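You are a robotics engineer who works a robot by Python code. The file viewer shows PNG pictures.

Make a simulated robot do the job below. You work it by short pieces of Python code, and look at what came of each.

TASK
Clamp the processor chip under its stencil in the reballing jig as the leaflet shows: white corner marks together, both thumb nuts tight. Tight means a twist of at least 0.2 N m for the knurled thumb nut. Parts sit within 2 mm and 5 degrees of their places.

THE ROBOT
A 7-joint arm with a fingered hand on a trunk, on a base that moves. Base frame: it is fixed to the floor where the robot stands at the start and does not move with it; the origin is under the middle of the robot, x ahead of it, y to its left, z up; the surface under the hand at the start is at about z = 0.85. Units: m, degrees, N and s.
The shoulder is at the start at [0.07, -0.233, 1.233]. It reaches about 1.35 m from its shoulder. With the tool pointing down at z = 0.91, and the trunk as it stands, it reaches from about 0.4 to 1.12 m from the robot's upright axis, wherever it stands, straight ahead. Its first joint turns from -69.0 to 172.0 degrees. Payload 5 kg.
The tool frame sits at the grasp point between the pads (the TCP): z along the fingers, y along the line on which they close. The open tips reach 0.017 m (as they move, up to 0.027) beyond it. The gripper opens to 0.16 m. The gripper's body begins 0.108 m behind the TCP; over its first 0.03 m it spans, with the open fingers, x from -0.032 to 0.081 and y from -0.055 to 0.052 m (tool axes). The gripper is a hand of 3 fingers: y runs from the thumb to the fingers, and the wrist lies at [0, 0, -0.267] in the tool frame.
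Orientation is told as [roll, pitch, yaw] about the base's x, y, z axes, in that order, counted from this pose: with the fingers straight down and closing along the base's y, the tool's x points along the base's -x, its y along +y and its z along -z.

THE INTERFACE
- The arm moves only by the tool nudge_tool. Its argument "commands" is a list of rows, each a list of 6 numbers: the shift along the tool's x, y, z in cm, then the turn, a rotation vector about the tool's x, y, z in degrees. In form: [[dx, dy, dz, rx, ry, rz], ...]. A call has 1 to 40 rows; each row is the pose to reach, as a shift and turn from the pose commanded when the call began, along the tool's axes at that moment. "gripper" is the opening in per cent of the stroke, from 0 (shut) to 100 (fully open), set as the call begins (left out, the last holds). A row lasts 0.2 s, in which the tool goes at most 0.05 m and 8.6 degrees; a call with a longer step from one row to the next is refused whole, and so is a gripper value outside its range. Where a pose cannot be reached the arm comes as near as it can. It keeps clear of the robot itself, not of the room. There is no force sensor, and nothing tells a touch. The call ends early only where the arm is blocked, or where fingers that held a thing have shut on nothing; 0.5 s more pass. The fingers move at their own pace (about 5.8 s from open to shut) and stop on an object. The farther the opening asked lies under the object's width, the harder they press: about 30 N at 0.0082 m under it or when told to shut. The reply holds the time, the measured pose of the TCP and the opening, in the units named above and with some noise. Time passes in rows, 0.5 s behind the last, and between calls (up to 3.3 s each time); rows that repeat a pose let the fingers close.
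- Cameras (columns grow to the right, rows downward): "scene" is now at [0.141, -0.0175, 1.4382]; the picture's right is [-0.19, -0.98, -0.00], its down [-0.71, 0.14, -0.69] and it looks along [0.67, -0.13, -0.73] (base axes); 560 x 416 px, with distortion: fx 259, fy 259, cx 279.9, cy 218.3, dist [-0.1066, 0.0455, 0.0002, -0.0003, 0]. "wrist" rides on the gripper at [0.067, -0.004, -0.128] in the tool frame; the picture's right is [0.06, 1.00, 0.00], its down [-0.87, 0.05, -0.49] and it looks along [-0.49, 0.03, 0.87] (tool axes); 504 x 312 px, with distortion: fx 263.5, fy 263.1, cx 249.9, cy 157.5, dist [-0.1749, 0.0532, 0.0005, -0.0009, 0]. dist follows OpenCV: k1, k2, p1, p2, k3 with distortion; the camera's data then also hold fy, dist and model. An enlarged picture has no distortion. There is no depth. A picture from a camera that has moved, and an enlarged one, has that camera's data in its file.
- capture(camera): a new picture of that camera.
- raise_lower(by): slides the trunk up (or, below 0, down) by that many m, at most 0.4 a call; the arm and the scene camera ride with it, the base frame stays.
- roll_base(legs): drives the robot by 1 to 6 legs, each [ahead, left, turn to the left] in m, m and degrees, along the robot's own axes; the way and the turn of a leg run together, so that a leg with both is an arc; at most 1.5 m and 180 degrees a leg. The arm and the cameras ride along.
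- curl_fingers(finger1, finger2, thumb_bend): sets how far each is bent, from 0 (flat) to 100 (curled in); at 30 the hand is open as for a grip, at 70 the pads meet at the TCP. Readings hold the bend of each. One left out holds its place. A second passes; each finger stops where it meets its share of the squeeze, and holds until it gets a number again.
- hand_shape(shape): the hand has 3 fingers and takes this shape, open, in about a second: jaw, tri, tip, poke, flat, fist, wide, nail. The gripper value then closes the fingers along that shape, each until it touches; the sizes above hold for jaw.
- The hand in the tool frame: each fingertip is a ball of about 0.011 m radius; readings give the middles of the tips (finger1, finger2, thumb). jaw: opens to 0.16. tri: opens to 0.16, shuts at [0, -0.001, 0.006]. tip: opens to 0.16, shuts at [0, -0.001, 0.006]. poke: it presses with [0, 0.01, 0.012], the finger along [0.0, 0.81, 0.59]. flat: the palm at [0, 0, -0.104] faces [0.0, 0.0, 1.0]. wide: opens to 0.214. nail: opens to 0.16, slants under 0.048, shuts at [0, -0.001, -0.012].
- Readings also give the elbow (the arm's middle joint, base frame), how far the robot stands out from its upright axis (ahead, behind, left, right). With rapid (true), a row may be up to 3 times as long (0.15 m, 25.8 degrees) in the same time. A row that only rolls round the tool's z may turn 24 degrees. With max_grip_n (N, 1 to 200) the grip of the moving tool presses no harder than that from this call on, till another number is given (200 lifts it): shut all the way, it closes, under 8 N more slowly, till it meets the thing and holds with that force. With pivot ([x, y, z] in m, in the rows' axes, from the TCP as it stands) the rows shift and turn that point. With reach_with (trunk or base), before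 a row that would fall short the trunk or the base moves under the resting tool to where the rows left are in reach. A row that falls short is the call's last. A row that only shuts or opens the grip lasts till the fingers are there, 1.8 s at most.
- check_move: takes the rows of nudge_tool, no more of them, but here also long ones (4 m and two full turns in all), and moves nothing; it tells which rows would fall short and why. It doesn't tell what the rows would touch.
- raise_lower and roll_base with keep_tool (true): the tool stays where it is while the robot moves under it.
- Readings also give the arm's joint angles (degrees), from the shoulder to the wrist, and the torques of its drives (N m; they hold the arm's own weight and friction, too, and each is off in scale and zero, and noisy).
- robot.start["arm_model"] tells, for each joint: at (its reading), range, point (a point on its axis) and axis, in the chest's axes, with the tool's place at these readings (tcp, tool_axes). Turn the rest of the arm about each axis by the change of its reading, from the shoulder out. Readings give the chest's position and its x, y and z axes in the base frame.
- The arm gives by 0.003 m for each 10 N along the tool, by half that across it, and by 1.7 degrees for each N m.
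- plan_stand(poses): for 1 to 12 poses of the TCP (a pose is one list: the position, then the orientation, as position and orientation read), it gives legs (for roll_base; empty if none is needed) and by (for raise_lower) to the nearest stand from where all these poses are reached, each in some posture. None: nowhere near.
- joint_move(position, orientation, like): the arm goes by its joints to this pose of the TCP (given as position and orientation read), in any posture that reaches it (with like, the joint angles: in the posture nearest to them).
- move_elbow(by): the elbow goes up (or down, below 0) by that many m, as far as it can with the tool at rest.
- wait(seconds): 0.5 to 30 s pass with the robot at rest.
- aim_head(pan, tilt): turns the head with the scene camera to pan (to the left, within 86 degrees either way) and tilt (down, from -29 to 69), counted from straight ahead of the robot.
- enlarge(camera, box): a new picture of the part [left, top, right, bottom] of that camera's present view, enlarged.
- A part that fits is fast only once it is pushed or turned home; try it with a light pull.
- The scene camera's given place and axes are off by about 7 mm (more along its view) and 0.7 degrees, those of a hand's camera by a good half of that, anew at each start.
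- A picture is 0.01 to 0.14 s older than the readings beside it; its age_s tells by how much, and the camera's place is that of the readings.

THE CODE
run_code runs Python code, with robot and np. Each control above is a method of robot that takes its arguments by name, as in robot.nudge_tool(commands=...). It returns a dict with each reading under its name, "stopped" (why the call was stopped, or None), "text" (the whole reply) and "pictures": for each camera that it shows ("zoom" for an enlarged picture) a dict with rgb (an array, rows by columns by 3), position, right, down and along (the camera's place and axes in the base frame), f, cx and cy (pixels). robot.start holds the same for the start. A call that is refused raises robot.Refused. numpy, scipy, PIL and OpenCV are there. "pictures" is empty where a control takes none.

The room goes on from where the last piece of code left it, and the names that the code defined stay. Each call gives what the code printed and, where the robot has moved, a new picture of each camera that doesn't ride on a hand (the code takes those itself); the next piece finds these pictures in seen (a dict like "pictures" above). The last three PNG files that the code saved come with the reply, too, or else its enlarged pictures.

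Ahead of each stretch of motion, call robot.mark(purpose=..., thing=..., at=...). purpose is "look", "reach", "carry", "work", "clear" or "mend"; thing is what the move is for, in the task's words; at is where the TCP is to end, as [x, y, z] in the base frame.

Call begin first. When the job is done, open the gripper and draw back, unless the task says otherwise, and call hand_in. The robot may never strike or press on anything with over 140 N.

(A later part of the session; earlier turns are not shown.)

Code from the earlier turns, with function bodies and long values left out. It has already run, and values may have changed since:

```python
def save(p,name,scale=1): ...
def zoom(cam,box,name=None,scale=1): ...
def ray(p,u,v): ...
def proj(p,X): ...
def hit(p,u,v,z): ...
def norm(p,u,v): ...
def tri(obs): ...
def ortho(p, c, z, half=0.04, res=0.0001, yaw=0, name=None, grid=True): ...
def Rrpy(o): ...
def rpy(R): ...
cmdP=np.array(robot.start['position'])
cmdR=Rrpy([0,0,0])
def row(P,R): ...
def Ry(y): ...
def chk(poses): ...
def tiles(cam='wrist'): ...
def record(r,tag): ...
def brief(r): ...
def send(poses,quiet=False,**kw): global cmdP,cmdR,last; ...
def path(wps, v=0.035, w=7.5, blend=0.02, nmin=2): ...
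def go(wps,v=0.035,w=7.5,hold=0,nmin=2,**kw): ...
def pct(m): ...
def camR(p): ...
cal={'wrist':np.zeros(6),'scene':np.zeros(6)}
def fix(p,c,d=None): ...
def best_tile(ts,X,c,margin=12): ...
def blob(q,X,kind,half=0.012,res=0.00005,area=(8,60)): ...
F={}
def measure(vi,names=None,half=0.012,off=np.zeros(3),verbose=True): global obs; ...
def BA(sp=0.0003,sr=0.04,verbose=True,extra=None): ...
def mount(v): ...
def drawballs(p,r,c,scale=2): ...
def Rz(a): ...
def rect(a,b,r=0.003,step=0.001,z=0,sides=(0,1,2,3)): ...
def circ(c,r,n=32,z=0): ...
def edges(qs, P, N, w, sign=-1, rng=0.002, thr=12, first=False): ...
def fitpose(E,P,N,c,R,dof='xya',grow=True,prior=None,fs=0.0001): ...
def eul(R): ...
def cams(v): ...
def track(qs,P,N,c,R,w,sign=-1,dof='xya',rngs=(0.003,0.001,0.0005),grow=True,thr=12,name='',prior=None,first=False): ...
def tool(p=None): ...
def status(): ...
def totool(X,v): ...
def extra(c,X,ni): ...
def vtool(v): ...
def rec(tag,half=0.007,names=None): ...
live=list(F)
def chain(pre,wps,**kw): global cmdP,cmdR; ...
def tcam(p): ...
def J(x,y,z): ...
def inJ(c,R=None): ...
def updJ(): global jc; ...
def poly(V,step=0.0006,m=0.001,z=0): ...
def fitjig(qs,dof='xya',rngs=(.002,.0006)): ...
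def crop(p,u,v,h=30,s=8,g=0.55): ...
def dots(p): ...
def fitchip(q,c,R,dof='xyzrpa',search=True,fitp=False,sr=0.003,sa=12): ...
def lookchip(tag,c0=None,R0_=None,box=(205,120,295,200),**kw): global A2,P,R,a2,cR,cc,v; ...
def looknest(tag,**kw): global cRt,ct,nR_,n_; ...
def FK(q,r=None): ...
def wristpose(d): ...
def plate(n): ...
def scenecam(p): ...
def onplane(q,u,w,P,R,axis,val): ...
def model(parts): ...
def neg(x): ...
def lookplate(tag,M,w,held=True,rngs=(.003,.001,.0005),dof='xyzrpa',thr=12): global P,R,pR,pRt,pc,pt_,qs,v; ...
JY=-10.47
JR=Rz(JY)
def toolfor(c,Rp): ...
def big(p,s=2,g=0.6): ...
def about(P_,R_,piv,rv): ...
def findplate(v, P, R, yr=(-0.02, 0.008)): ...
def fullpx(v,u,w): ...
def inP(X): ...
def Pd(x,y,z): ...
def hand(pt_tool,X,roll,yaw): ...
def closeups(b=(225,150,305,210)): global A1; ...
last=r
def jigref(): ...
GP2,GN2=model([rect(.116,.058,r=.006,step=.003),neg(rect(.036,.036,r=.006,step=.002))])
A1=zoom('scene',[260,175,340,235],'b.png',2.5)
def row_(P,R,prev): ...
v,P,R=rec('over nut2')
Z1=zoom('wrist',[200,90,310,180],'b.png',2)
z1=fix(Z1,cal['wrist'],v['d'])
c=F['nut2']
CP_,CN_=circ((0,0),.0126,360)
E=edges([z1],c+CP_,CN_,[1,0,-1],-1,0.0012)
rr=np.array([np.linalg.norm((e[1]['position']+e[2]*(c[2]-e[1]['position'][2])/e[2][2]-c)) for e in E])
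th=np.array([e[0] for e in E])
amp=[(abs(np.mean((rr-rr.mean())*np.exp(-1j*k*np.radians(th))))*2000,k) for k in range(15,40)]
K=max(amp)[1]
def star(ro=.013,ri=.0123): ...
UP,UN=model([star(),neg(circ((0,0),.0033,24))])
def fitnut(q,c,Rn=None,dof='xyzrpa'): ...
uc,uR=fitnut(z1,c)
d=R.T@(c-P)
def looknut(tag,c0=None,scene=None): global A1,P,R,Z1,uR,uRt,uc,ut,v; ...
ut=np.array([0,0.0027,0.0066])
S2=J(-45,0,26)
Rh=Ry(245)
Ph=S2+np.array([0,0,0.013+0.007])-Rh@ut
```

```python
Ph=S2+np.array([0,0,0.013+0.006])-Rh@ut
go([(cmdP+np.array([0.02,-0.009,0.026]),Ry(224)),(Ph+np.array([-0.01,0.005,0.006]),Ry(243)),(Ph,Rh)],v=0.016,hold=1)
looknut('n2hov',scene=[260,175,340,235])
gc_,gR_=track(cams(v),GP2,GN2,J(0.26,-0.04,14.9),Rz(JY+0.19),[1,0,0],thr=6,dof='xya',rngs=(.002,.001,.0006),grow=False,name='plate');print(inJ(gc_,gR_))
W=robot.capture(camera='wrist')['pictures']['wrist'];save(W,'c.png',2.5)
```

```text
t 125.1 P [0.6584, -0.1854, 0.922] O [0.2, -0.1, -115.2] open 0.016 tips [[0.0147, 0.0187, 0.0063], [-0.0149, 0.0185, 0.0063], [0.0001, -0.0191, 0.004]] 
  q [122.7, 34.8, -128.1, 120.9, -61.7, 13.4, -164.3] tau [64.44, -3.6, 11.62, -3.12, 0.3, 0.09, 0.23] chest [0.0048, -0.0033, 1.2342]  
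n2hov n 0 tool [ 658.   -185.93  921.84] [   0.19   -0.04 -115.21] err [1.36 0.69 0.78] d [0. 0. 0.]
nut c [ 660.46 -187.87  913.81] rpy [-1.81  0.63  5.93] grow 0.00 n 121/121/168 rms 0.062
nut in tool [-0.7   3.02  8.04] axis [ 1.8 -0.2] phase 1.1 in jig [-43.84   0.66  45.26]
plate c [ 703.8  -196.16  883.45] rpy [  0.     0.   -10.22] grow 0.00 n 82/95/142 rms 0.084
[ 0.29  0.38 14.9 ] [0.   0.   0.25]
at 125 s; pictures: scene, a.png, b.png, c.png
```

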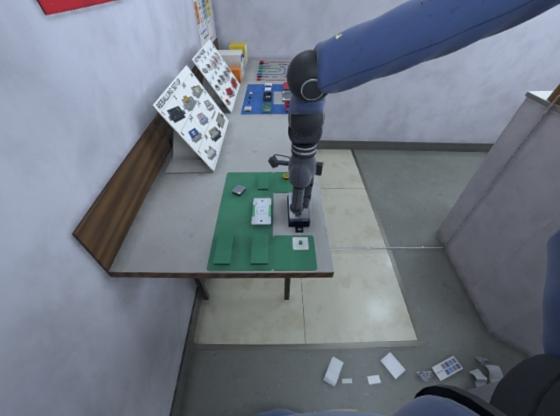

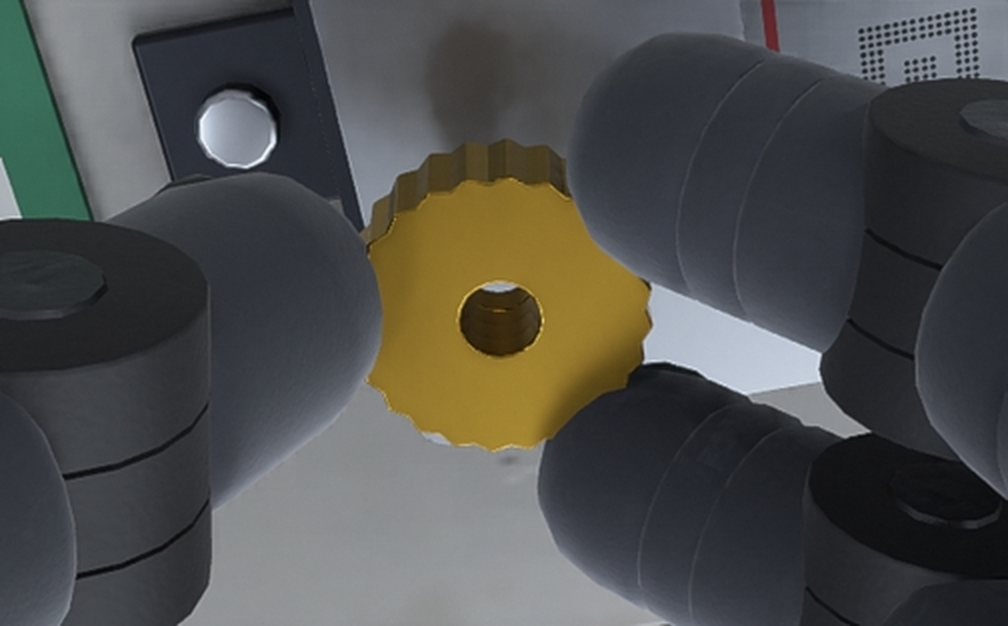

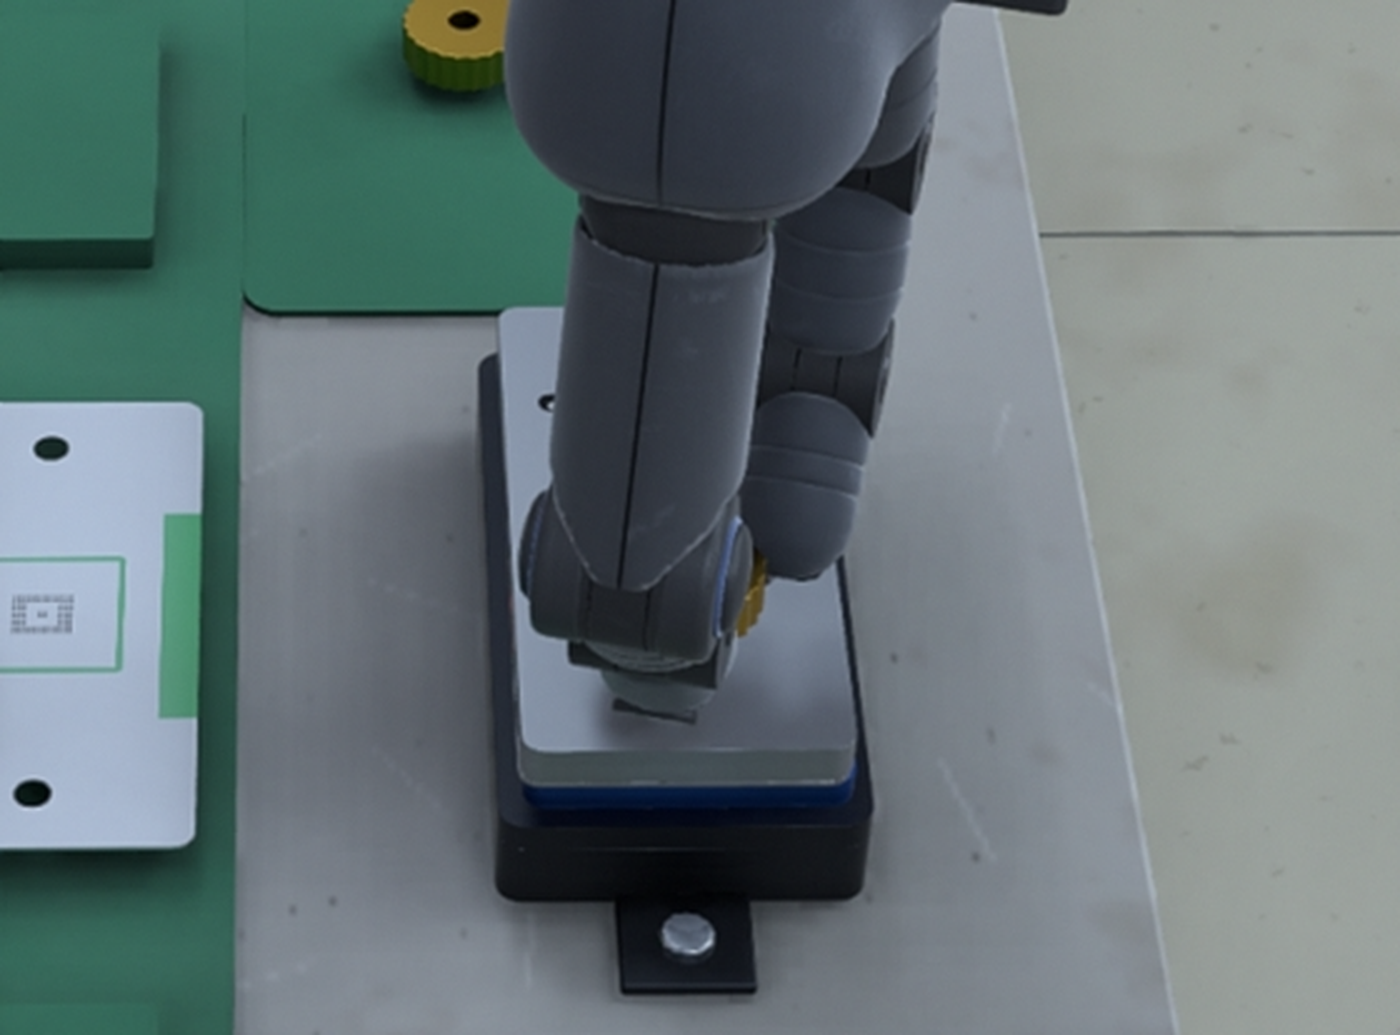

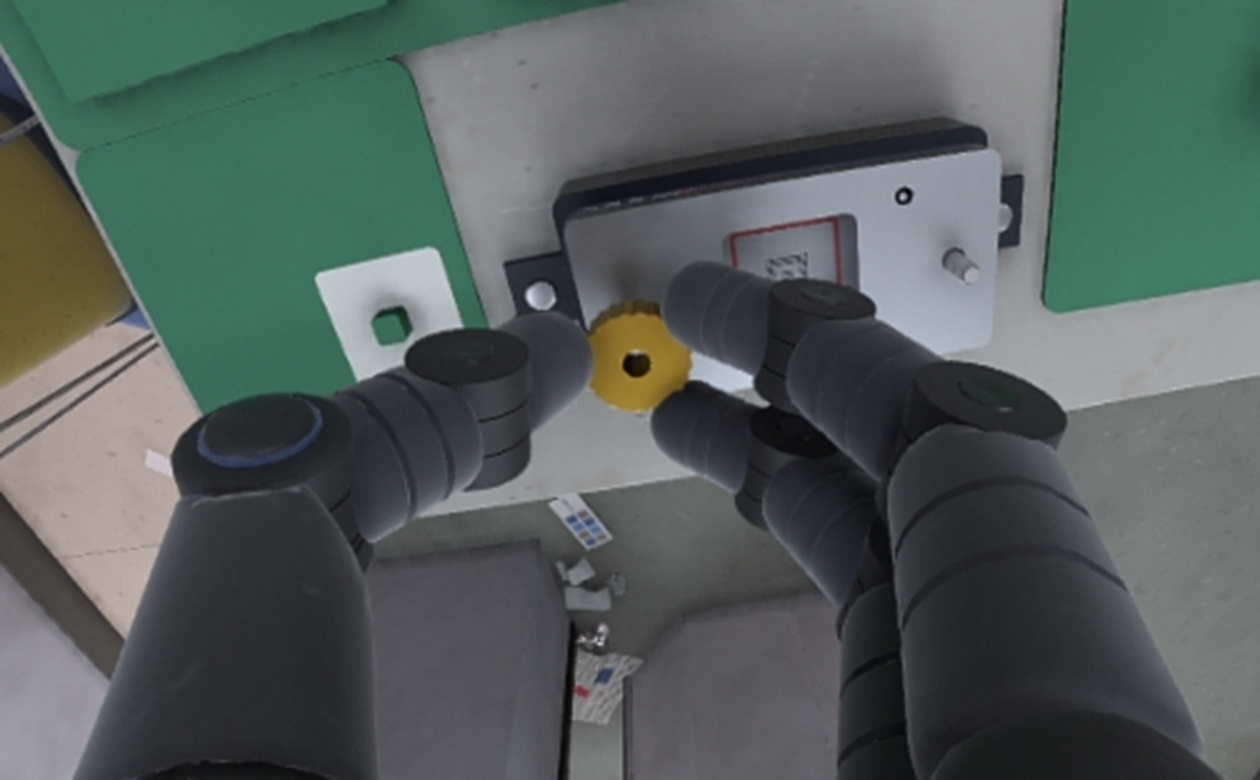

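```python
def plate():
    import io,contextlib
    global gc_,gR_,doff
    with contextlib.redirect_stdout(io.StringIO()) as s:
        gc_,gR_=track(cams(v),GP2,GN2,J(0.26,-0.04,14.9),Rz(JY+0.19),[1,0,0],thr=6,dof='xya',rngs=(.002,.001,.0006),grow=False,name='plate')
    st=gc_+gR_@Rz(-0.19)@(np.array([SX-0.26,0.04,-14.9])/1000)
    doff=st-J(SX,0,0)
    print(s.getvalue().strip()[-30:],'plate',inJ(gc_,gR_),'| nut top rel stud',(JR.T@(uc-st)*1000).round(2),'bottom',(JR.T@(uc-0.013*uR[:,2]-st)*1000).round(2))
    return st
SX=-45;st=plate()
d=st-(uc-0.008*uR[:,2]);d[2]=-0.0055
go([(cmdP+d,cmdR)],v=0.004,hold=1)
looknut('n2a',scene=[260,175,340,235]);st=plate()
```

```text
row 0.00 n 82/95/142 rms 0.084 plate [ 0.29  0.38 14.9 ] [0.   0.   0.25] | nut top rel stud [ 1.13  0.28 45.26] bottom [ 1.11 -0.16 32.27]
t 125.9 P [0.656, -0.1852, 0.9178] O [0.2, -0.1, -115.3] open 0.016 tips [[0.0147, 0.0187, 0.0063], [-0.0149, 0.0185, 0.0063], [0.0001, -0.0191, 0.004]] 
  q [122.3, 34.9, -128.2, 121.1, -61.6, 12.8, -164.1] tau [63.96, -4.23, 12.56, -4.05, -0.01, 0.27, 0.25] chest [0.0049, -0.0033, 1.2342]  
n2a n 0 tool [ 656.17 -186.46  917.33] [   0.18   -0.03 -115.23] err [ 0.64 -0.02  1.76] d [0. 0. 0.]
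nut c [ 658.66 -188.35  909.41] rpy [-1.52  0.63  5.89] grow 0.00 n 121/121/168 rms 0.063
nut in tool [-0.65  3.03  7.93] axis [ 1.6 -0.1] phase 1.1 in jig [-45.53  -0.14  40.86]
row 0.00 n 85/96/142 rms 0.100 plate [ 0.5  -0.26 14.9 ] [0.   0.   0.28] | nut top rel stud [-0.76  0.15 40.86] bottom [-0.8  -0.22 27.87]
at 126 s; pictures: scene, a.png, b.png
```

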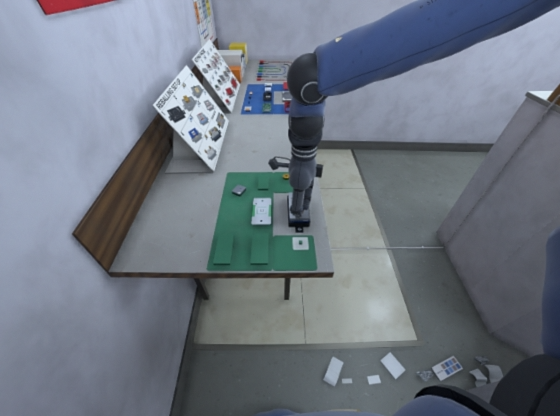

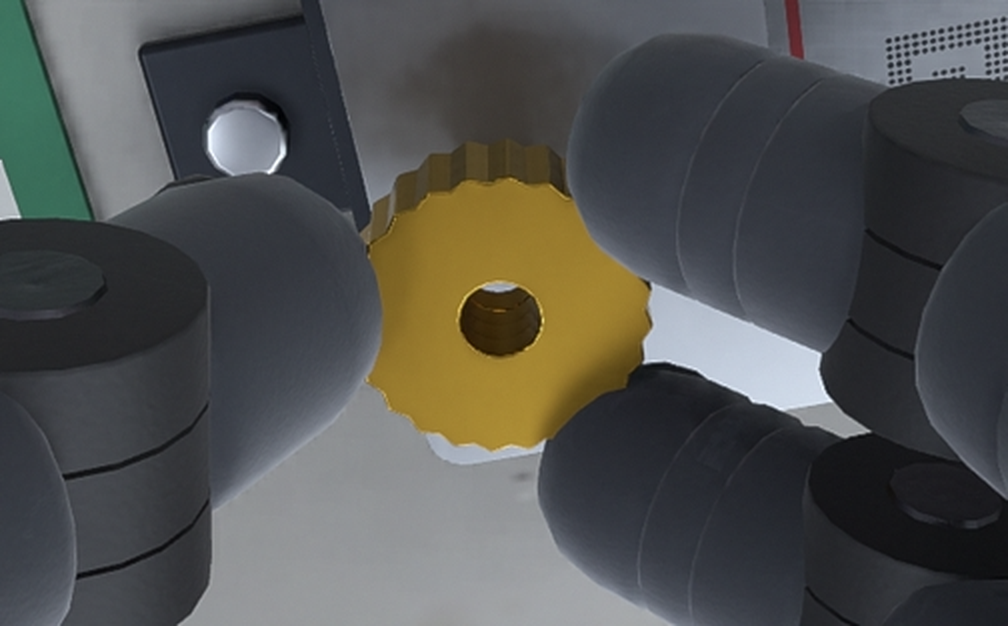

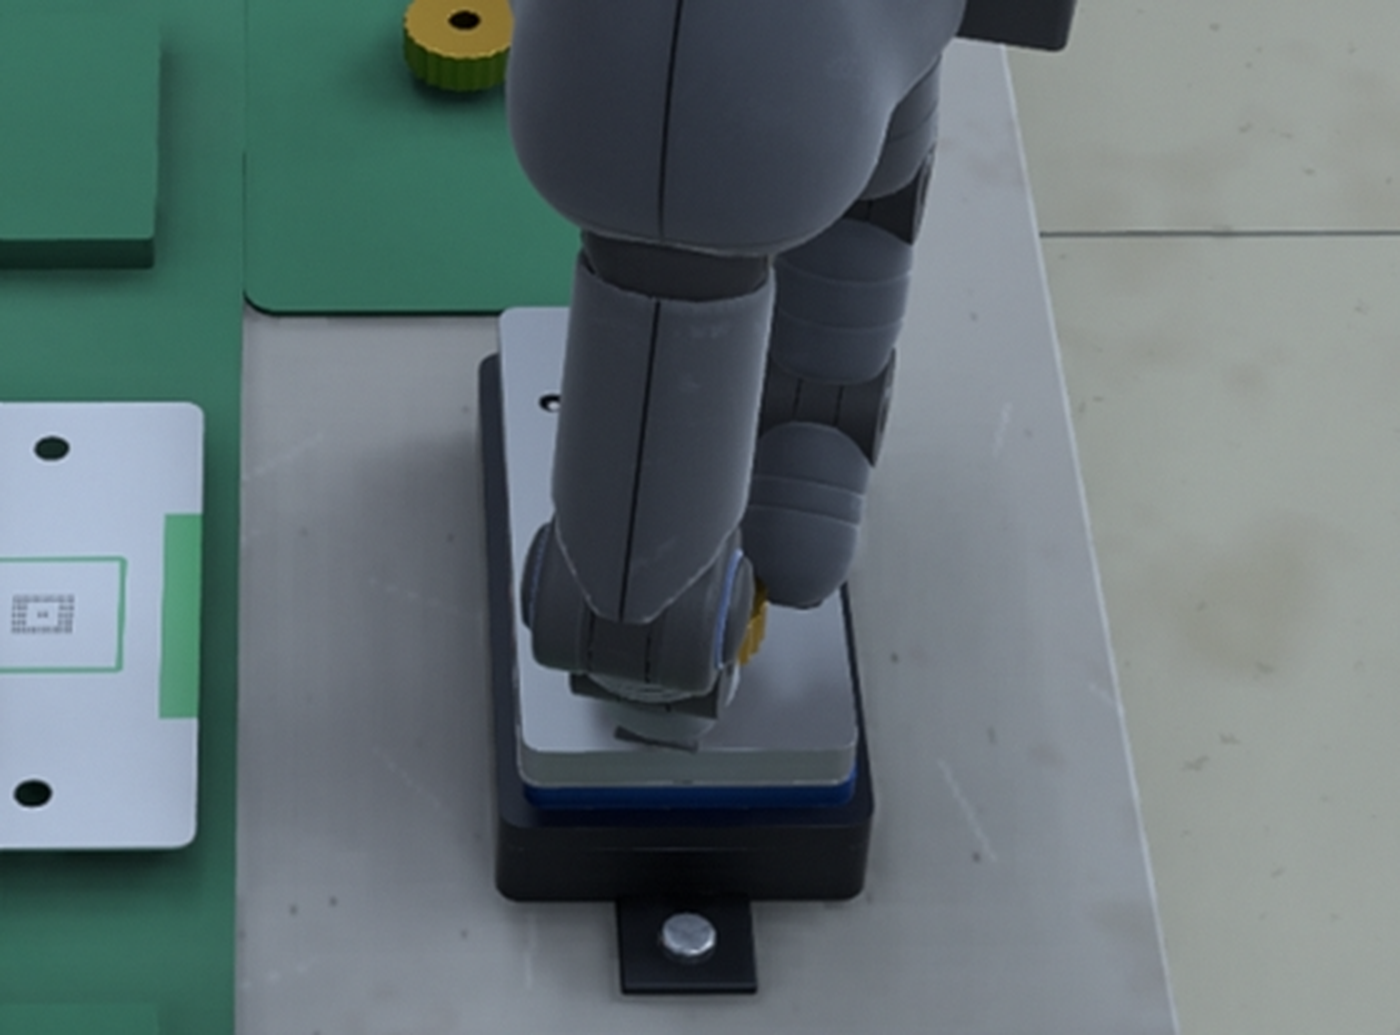

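```python
d=JR@np.array([0.6,0.0,-5.0])/1000
go([(cmdP+d,cmdR)],v=0.002,hold=1)
looknut('n2b',scene=[260,175,340,235]);st=plate()
```

```text
t 127.2 P [0.6553, -0.1876, 0.911] O [0.2, -0.1, -115.3] open 0.016 tips [[0.0147, 0.0187, 0.0063], [-0.0149, 0.0185, 0.0063], [0.0001, -0.0191, 0.004]] 
  q [121.8, 34.8, -128.3, 120.9, -61.4, 12.3, -164.2] tau [64.68, -4.96, 12.37, -3.65, 0.32, 0.14, -0.01] chest [0.0049, -0.0033, 1.2342]  
n2b n 0 tool [ 656.72 -186.01  911.15] [   0.2    -0.05 -115.28] err [0.6  0.53 0.58] d [0. 0. 0.]
nut c [ 659.23 -187.86  903.31] rpy [-1.56  0.51  5.84] grow 0.00 n 121/121/168 rms 0.059
nut in tool [-0.59  3.03  7.85] axis [ 1.6 -0.2] phase 1.1 in jig [-45.05   0.45  34.76]
row 0.00 n 87/96/142 rms 0.092 plate [ 0.12  0.68 14.9 ] [0.   0.   0.19] | nut top rel stud [ 0.1  -0.27 34.76] bottom [ 0.08 -0.64 21.76]
at 127 s; pictures: scene, a.png, b.png
```

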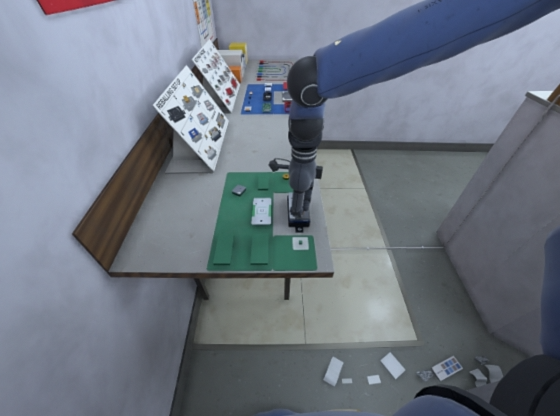

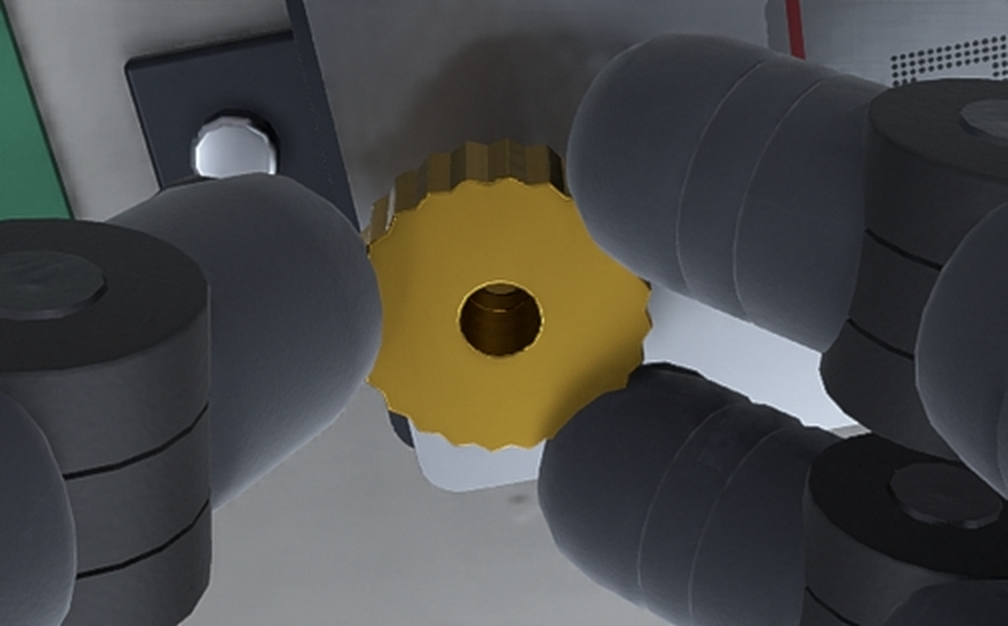

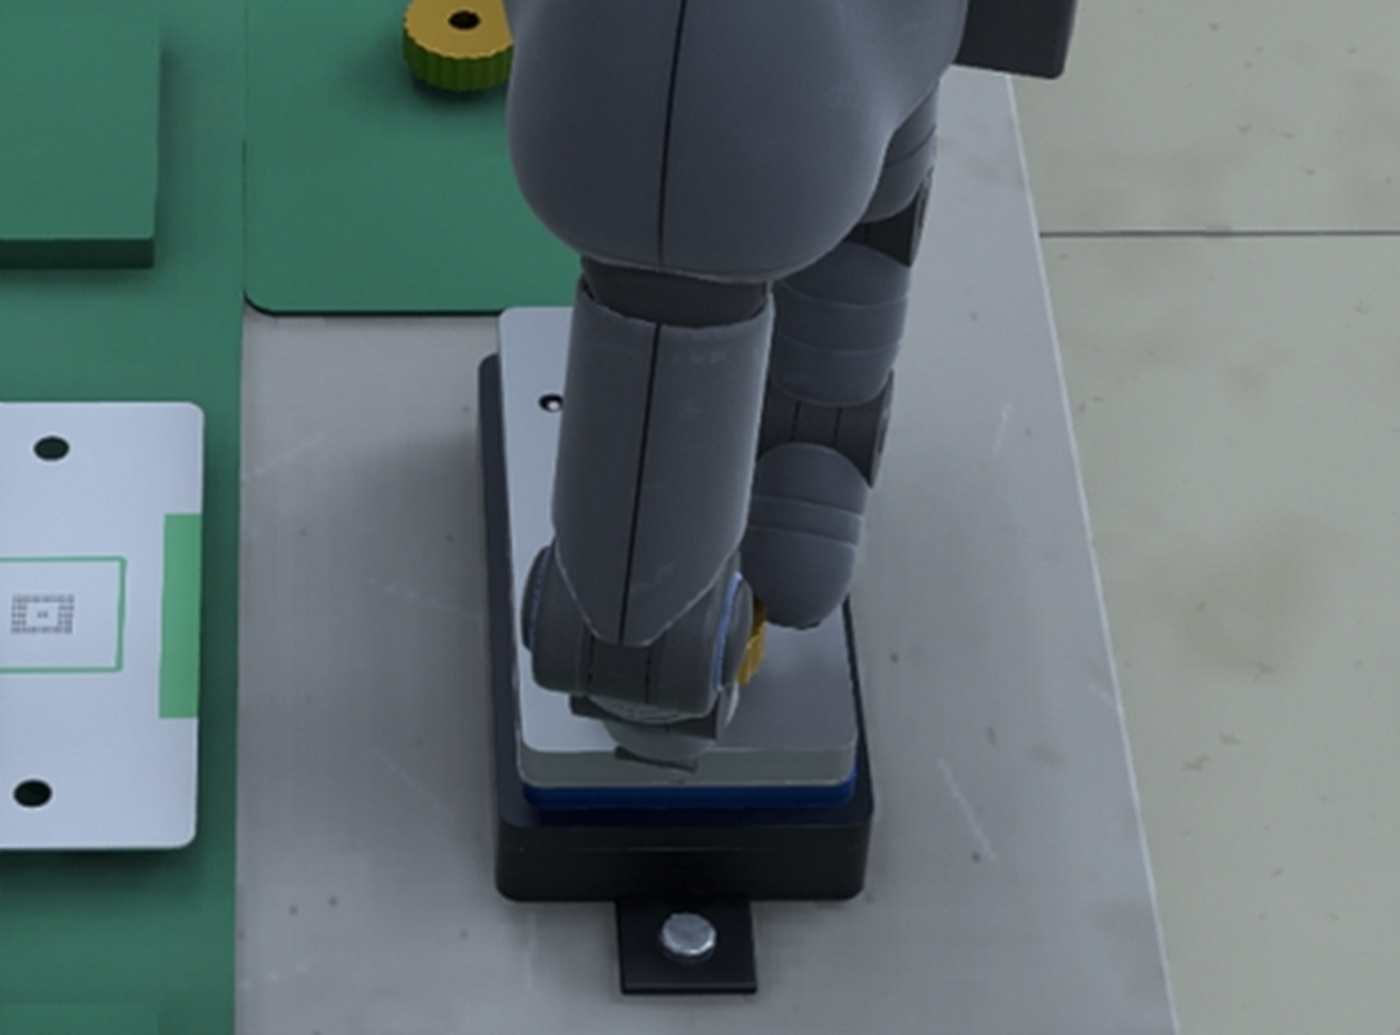

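```python
d=JR@np.array([0.0,0.2,-3.0])/1000
go([(cmdP+d,cmdR)],v=0.002,hold=1)
looknut('n2c');st=plate()
```

```text
t 128.3 P [0.6559, -0.1859, 0.9082] O [0.2, -0.1, -115.3] open 0.0157 tips [[0.0147, 0.0187, 0.0063], [-0.0149, 0.0185, 0.0063], [0.0004, -0.0184, 0.0048]] 
  q [121.8, 34.6, -128.9, 121.0, -60.9, 12.1, -164.1] tau [65.72, -5.86, 12.65, -2.52, 0.44, 0.41, 0.03] chest [0.0052, -0.0055, 1.2334]  
n2c n 0 tool [ 655.74 -186.92  908.65] [   0.08   -0.23 -115.33] err [-0.42 -0.58  1.08] d [0. 0. 0.]
nut c [ 658.51 -189.03  900.75] rpy [-0.25  0.38  5.97] grow 0.00 n 119/119/168 rms 0.056
nut in tool [-0.69  3.39  7.91] axis [0.2 0.3] phase 1.3 in jig [-45.55  -0.84  32.2 ]
row 0.00 n 72/90/142 rms 0.095 plate [-0.06 -0.58 14.9 ] [0.   0.   0.21] | nut top rel stud [-0.22 -0.28 32.2 ] bottom [-0.29 -0.36 19.2 ]
at 128 s; pictures: scene, a.png
```

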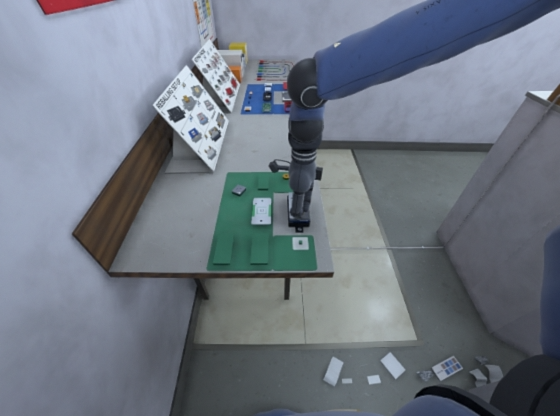

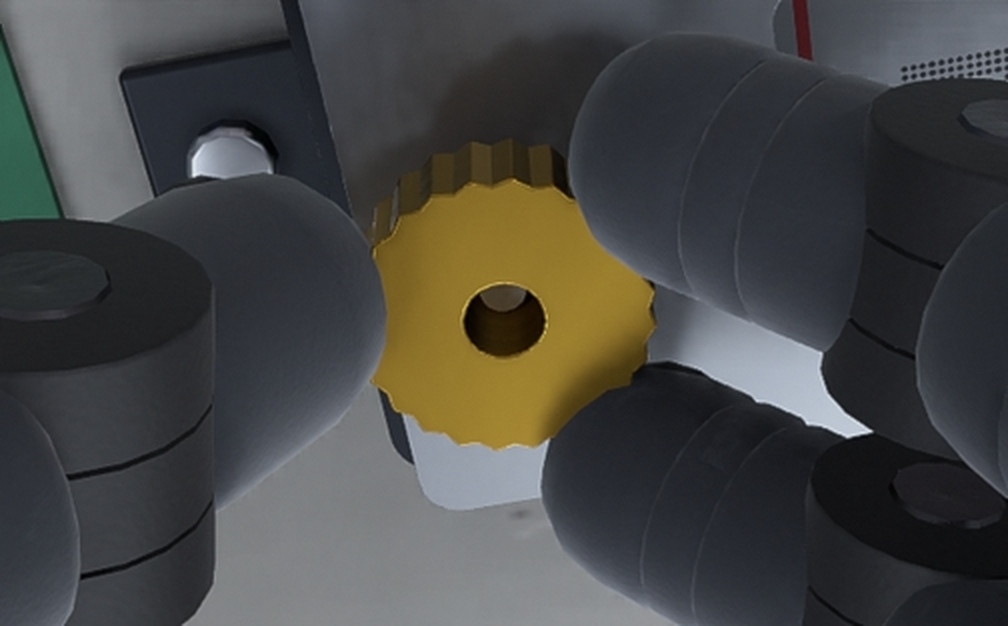

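```python
from scipy.ndimage import map_coordinates,gaussian_filter
def pj(q,X):
    d=np.atleast_2d(X)-q['position'];z=d@q['along']
    return np.c_[q['cx']+q['f']*(d@q['right'])/z,q['cy']+q['f']*(d@q['down'])/z]
def depth(name=None):
    w=fix(Z1,cal['wrist'],v.get('d'));p=pj(w,uc)[0];H,Wd=Z1['rgb'].shape[:2]
    # box round the bore
    s=90/H;cx_=255+(p[0]-Wd/2)*s;cy_=145+(p[1]-H/2)*s
    Z=zoom('wrist',[int(cx_-42),int(cy_-26),int(cx_+42),int(cy_+26)],name,2);q=fix(Z,cal['wrist'],v.get('d'))
    import io,contextlib
    with contextlib.redirect_stdout(io.StringIO()):
        c,Rn=track([q],UP,UN,uc,uR,[1,0,-1],dof='xya',rngs=(.0005,.0003),grow=False)
    g=gaussian_filter(q['rgb'][...,2].astype(float),0.8)
    a=c-q['position'];a0=np.arctan2(a[1],a[0]);th=a0+np.radians(np.linspace(-50,50,41));u=np.c_[np.cos(th),np.sin(th),0*th]
    hs=np.arange(0.5,9,0.02);sc=[]
    for h in hs:
        f=lambda r:map_coordinates(g,pj(q,c+u*r-np.array([0,0,h/1000]))[:,::-1].T,order=1).mean()
        sc.append(f(0.0019)-f(0.0021))
    sc=np.array(sc);i=sc.argmax();print('stud tip %.2f mm under nut top (score %.1f)'%(hs[i],sc[i]));return hs[i]
depth('b.png')
```

```text
stud tip 5.60 mm under nut top (score 30.7)
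at 128 s; pictures: b.png
```

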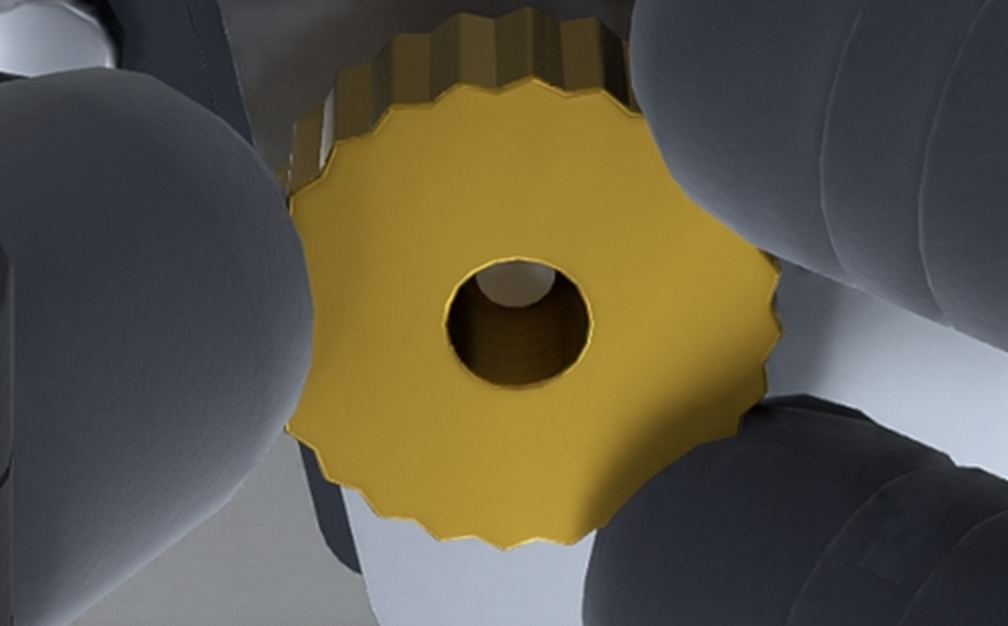

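```python
def screw(ang,dz,piv=(-0.0003,0.0032,0),w=20,hold=0,**kw):
    # ang>0: clockwise seen from above; dz>0: down (mm)
    global cmdP,cmdR,last,yawc
    piv=np.array(piv,float)
    for ww in (w,min(w,8.3)):
        tot=abs(ang)/ww;n=max(2,int(np.ceil(tot+min(2,tot))))
        vel=np.minimum(np.minimum(np.arange(n)+0.7,n-np.arange(n)-0.3)/2.4,1);s=np.cumsum(vel)/vel.sum()
        rows=[[0,0,float(dz*t/10),0,0,float(ang*t)] for t in s];rows+=[rows[-1]]*hold
        try:
            r=robot.nudge_tool(commands=rows,pivot=[float(x) for x in piv],**kw);break
        except robot.Refused as e: print('refused',e)
    else: return
    last=r
    if r['stopped']:
        print(r['text']);cmdP=np.array(r['position']);cmdR=Rrpy(r['orientation'])
    else:
        c=cmdP+cmdR@(piv+np.array([0,0,dz/1000]));cmdR=cmdR@Rz(ang);cmdP=c-cmdR@piv;yawc-=ang;brief(r)
yawc=245
robot.mark(purpose='work',thing='thumb nut',at=[float(x) for x in J(-45,0,36)])
screw(90,1.0,w=15)
looknut('n2d');st=plate();depth()
```

```text
t 130.3 P [0.6601, -0.1854, 0.9082] O [0.3, -0.1, 154.6] open 0.0155 tips [[0.015, 0.0181, 0.0067], [-0.0149, 0.0185, 0.0063], [0.0004, -0.0184, 0.0048]] 
  q [117.2, 36.7, -122.4, 119.8, -66.6, 11.1, -75.4] tau [67.13, -5.27, 14.02, -2.35, 0.39, 0.23, 0.22] chest [0.0061, -0.0044, 1.2342]  
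n2d n 3 tool [ 660.65 -184.85  907.77] [  0.13  -0.11 154.74] err [0.09 0.34 1.2 ] d [1.1  0.69 0.55]
nut c [ 658.74 -188.09  899.2 ] rpy [ 0.66  0.33 -5.35] grow 0.00 n 119/119/168 rms 0.070
nut in tool [-0.32  3.73  8.58] axis [0.4 0.6] phase 4.9 in jig [-45.49   0.12  30.65]
row 0.00 n 74/85/142 rms 0.041 plate [ 0.02  0.41 14.9 ] [0.   0.   0.33] | nut top rel stud [-0.25 -0.22 30.65] bottom [-0.34 -0.08 17.65]
stud tip 5.32 mm under nut top (score 32.1)
at 130 s; pictures: scene, a.png
```

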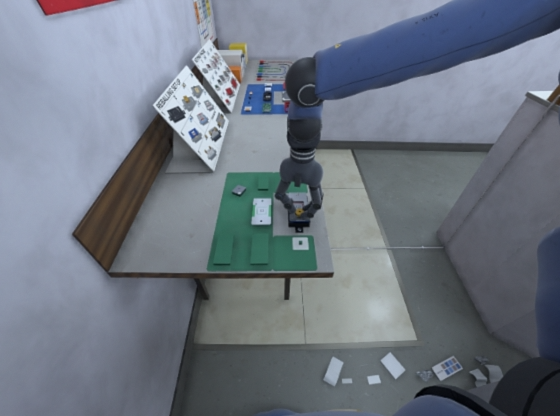

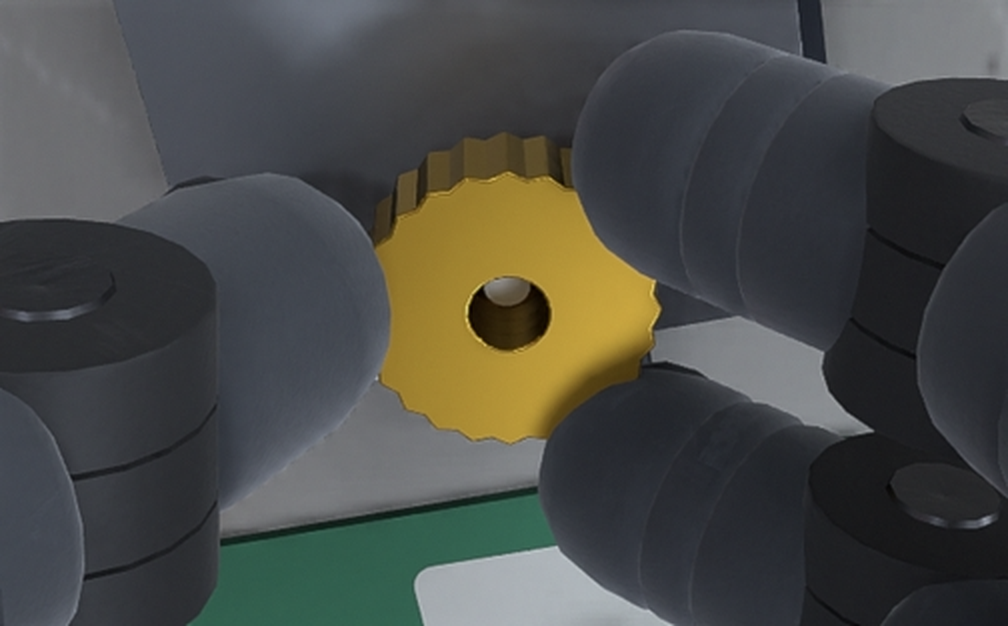

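```python
print(last['joints allow a turn about the tool\'s z of'] if 'joints allow a turn about the tool\'s z of' in last else [k for k in last])
screw(240,1.6,w=20,piv=(-0.0001,0.0034,0))
looknut('n2e',scene=[260,175,340,235]);st=plate();depth()
```

```text
[250.0, -100.0]
t 133.5 P [0.6551, -0.1876, 0.9066] O [0.1, -0.1, -85.1] open 0.0158 tips [[0.0155, 0.0173, 0.0057], [-0.0149, 0.0185, 0.0063], [0.0004, -0.0184, 0.0048]] 
  q [113.2, 39.1, -116.5, 120.3, -71.6, 9.4, 163.7] tau [62.81, -4.01, 12.19, -1.27, 0.06, 0.16, -0.03] chest [0.0058, -0.0044, 1.2326]  
n2e n 2 tool [ 656.02 -188.35  906.4 ] [ -0.03  -0.19 -85.03] err [0.39 0.08 1.43] d [-0.65  0.5  -0.41]
nut c [ 659.44 -188.53  898.7 ] rpy [-0.35  0.19 -4.26] grow 0.00 n 118/118/168 rms 0.071
nut in tool [-0.46  3.39  7.7 ] axis [0.1 0.2] phase 5.8 in jig [-44.73  -0.18  30.15]
row 0.00 n 52/59/142 rms 0.072 plate [ 0.18  0.46 14.9 ] [0.   0.   0.28] | nut top rel stud [ 0.36 -0.62 30.15] bottom [ 0.32 -0.7  17.15]
stud tip 4.68 mm under nut top (score 36.3)
at 133 s; pictures: scene, a.png, b.png
```

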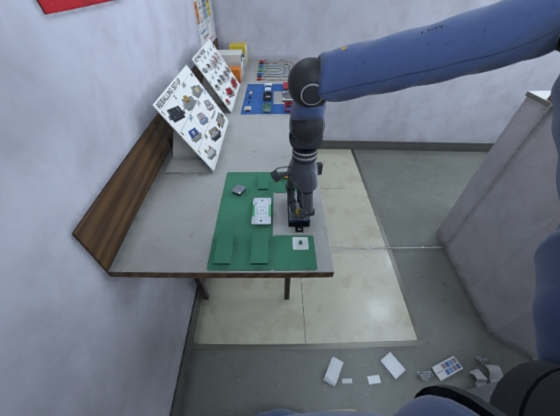

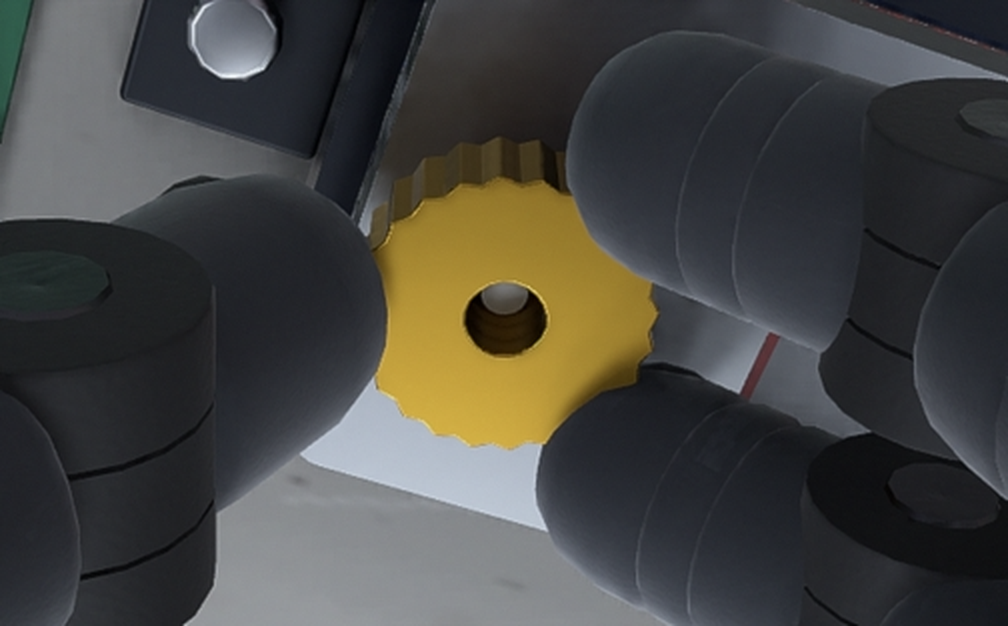

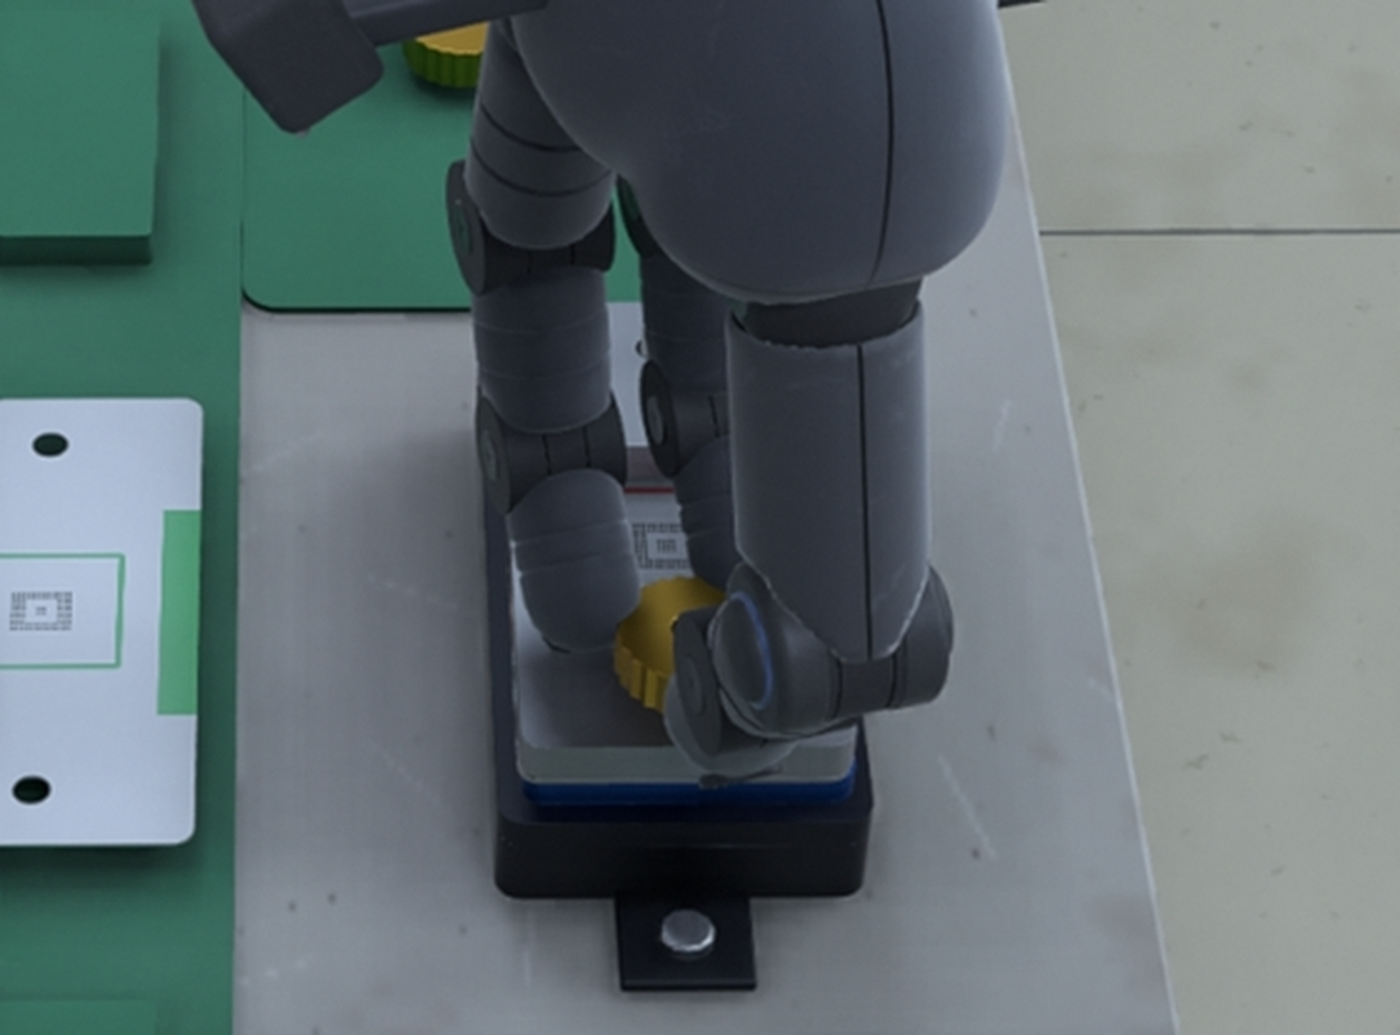

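```python
def screw(ang,dz,piv=(-0.0001,0.0032,0),w=22,hold=0,pre=0,dxy=(0,0),**kw):
    # ang>0: clockwise seen from above; dz>0: down (mm); pre: rows first in which only the grip changes; dxy: shift in base axes (m)
    global cmdP,cmdR,last,yawc
    piv=np.array(piv,float);dt=cmdR.T@np.array([dxy[0],dxy[1],-dz/1000])
    tot=abs(ang)/w;n=max(2,int(np.ceil(tot+min(2,tot))))
    vel=np.minimum(np.minimum(np.arange(n)+0.7,n-np.arange(n)-0.3)/2.4,1);s=np.cumsum(vel)/vel.sum()
    rows=[[0.]*6]*pre+[[float(x) for x in dt*100*t]+[0,0,float(ang*t)] for t in s];rows+=[rows[-1]]*hold
    r=last=robot.nudge_tool(commands=rows,pivot=[float(x) for x in piv],**kw)
    if r['stopped']:
        print(r['text']);cmdP=np.array(r['position']);cmdR=Rrpy(r['orientation'])
    else:
        c=cmdP+cmdR@(piv+dt);cmdR=cmdR@Rz(ang);cmdP=c-cmdR@piv;yawc-=ang;brief(r)
screw(-332,0,pre=1,gripper=pct(0.027))
looknut('n2f',c0=J(-45,0,30.3));st=plate();depth()
```

```text
t 138.5 P [0.6552, -0.1854, 0.9051] O [0.0, 0.0, -113.1] open 0.0275 tips [[0.0148, 0.0242, 0.0073], [-0.0159, 0.0239, 0.0064], [0.0, -0.0247, 0.0039]] 
  q [122.1, 34.3, -129.7, 121.0, -59.9, 12.3, -166.1] tau [63.37, -5.13, 10.83, -4.48, -0.09, 0.08, 0.07] chest [0.0048, -0.0041, 1.234]  
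n2f n 0 tool [ 655.64 -185.71  905.68] [  -0.06   -0.01 -113.16] err [-0.28  1.2   0.72] d [0. 0. 0.]
nut c [ 659.35 -188.95  899.46] rpy [ 0.03 -0.02 -4.34] grow 0.00 n 168/168/168 rms 0.044
nut in tool [-1.52  4.69  6.21] axis [-0.  -0.1] phase 3.8 in jig [-44.74  -0.61  30.91]
row 0.00 n 81/88/142 rms 0.102 plate [ 0.43 -0.25 14.9 ] [0.   0.   0.29] | nut top rel stud [ 0.09 -0.31 30.91] bottom [ 0.1  -0.31 17.91]
stud tip 4.78 mm under nut top (score 34.4)
at 139 s; pictures: scene, a.png
```

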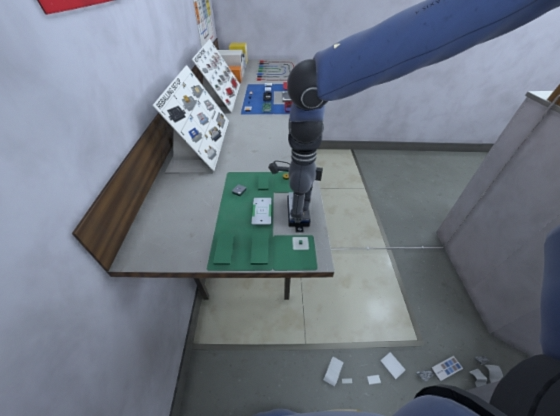

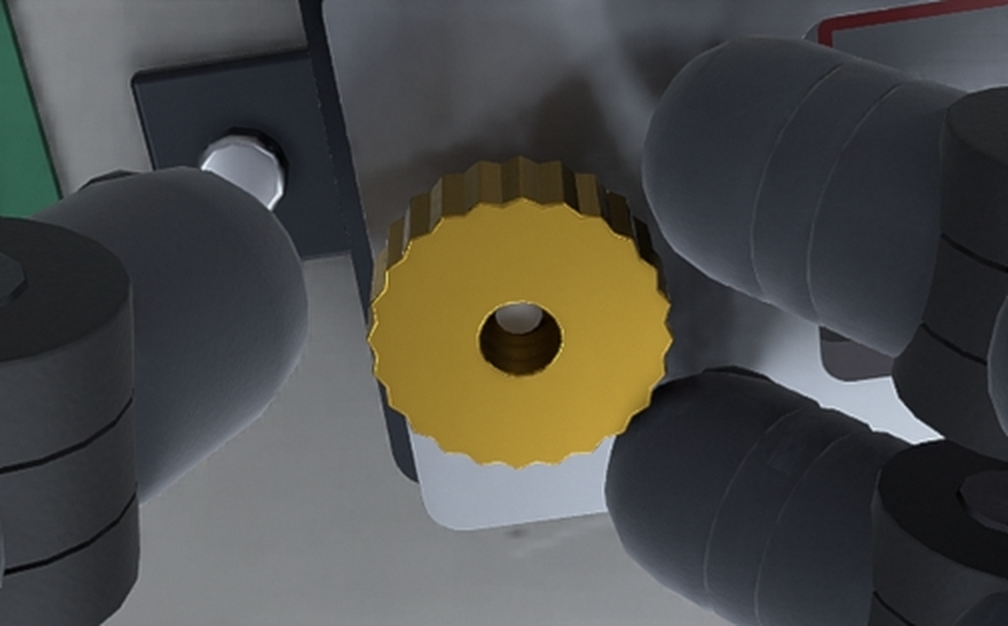

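```python
screw(334,0.9,pre=1,gripper=0,max_grip_n=10,dxy=(0.0003,-0.0002))
looknut('n2g',c0=J(-45,0,29.8));st=plate();depth()
```

```text
t 143.6 P [0.6564, -0.1871, 0.9047] O [-0.1, -0.1, -86.9] open 0.0161 tips [[0.0147, 0.0181, 0.0062], [-0.015, 0.0183, 0.0057], [-0.0001, -0.0191, 0.0043]] 
  q [113.0, 39.0, -116.7, 120.2, -71.3, 9.3, 165.4] tau [67.17, -3.45, 13.18, -2.28, 0.14, -0.16, 0.25] chest [0.006, -0.0042, 1.2335]  
n2g n 0 tool [ 656.69 -188.41  904.66] [ -0.16  -0.17 -86.89] err [0.76 0.11 0.6 ] d [0. 0. 0.]
nut c [ 659.89 -188.9   898.37] rpy [-0.22 -0.35 -3.48] grow 0.00 n 125/125/168 rms 0.070
nut in tool [-0.65  3.19  6.28] axis [ 0.1 -0.5] phase 8.4 in jig [-44.21  -0.46  29.82]
row 0.00 n 46/60/142 rms 0.075 plate [ 0.    0.07 14.9 ] [0.   0.   0.26] | nut top rel stud [ 1.05 -0.51 29.82] bottom [ 1.13 -0.55 16.82]
stud tip 3.80 mm under nut top (score 44.3)
at 144 s; pictures: scene, a.png
```

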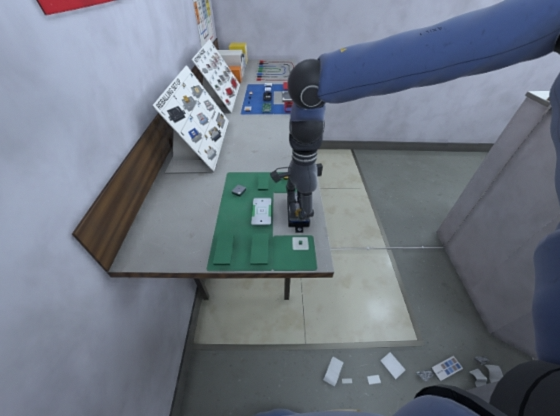

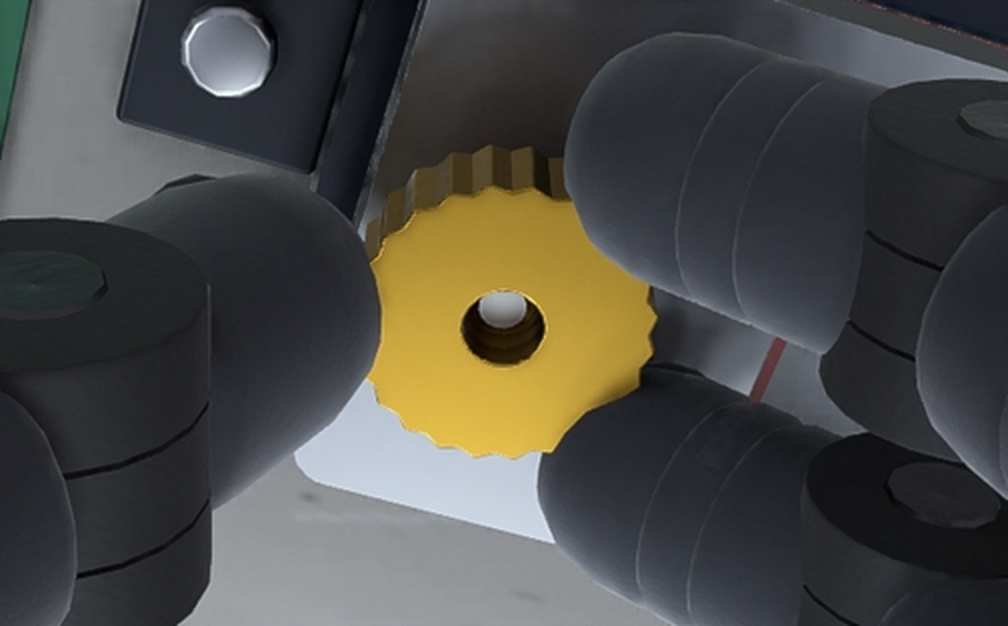

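```python
def tq(n=40):
    T=[];O=[];Q=[]
    for i in range(n):
        r=robot.capture(camera='wrist')
        if 'joint torques' not in r: print(r.keys());return
        T.append(r['joint torques']);O.append(r['orientation']);Q.append(r['position'])
    T=np.array(T);O=np.array(O);Q=np.array(Q)
    print('t',r['time'],'tau',T.mean(0).round(3),'sd7 %.3f'%T[:,6].std(),'yaw lag %.3f'%(((O[:,2]-yawc+180)%360-180).mean()),'dP',((Q.mean(0)-cmdP)*1000).round(2))
    return T.mean(0)
T0=tq(30)
zoom('scene',[145,60,240,175],'b.png',2.5);None
```

```text
dict_keys(['stopped', 'text', 'taken', 'pictures'])
at 144 s; pictures: b.png
```

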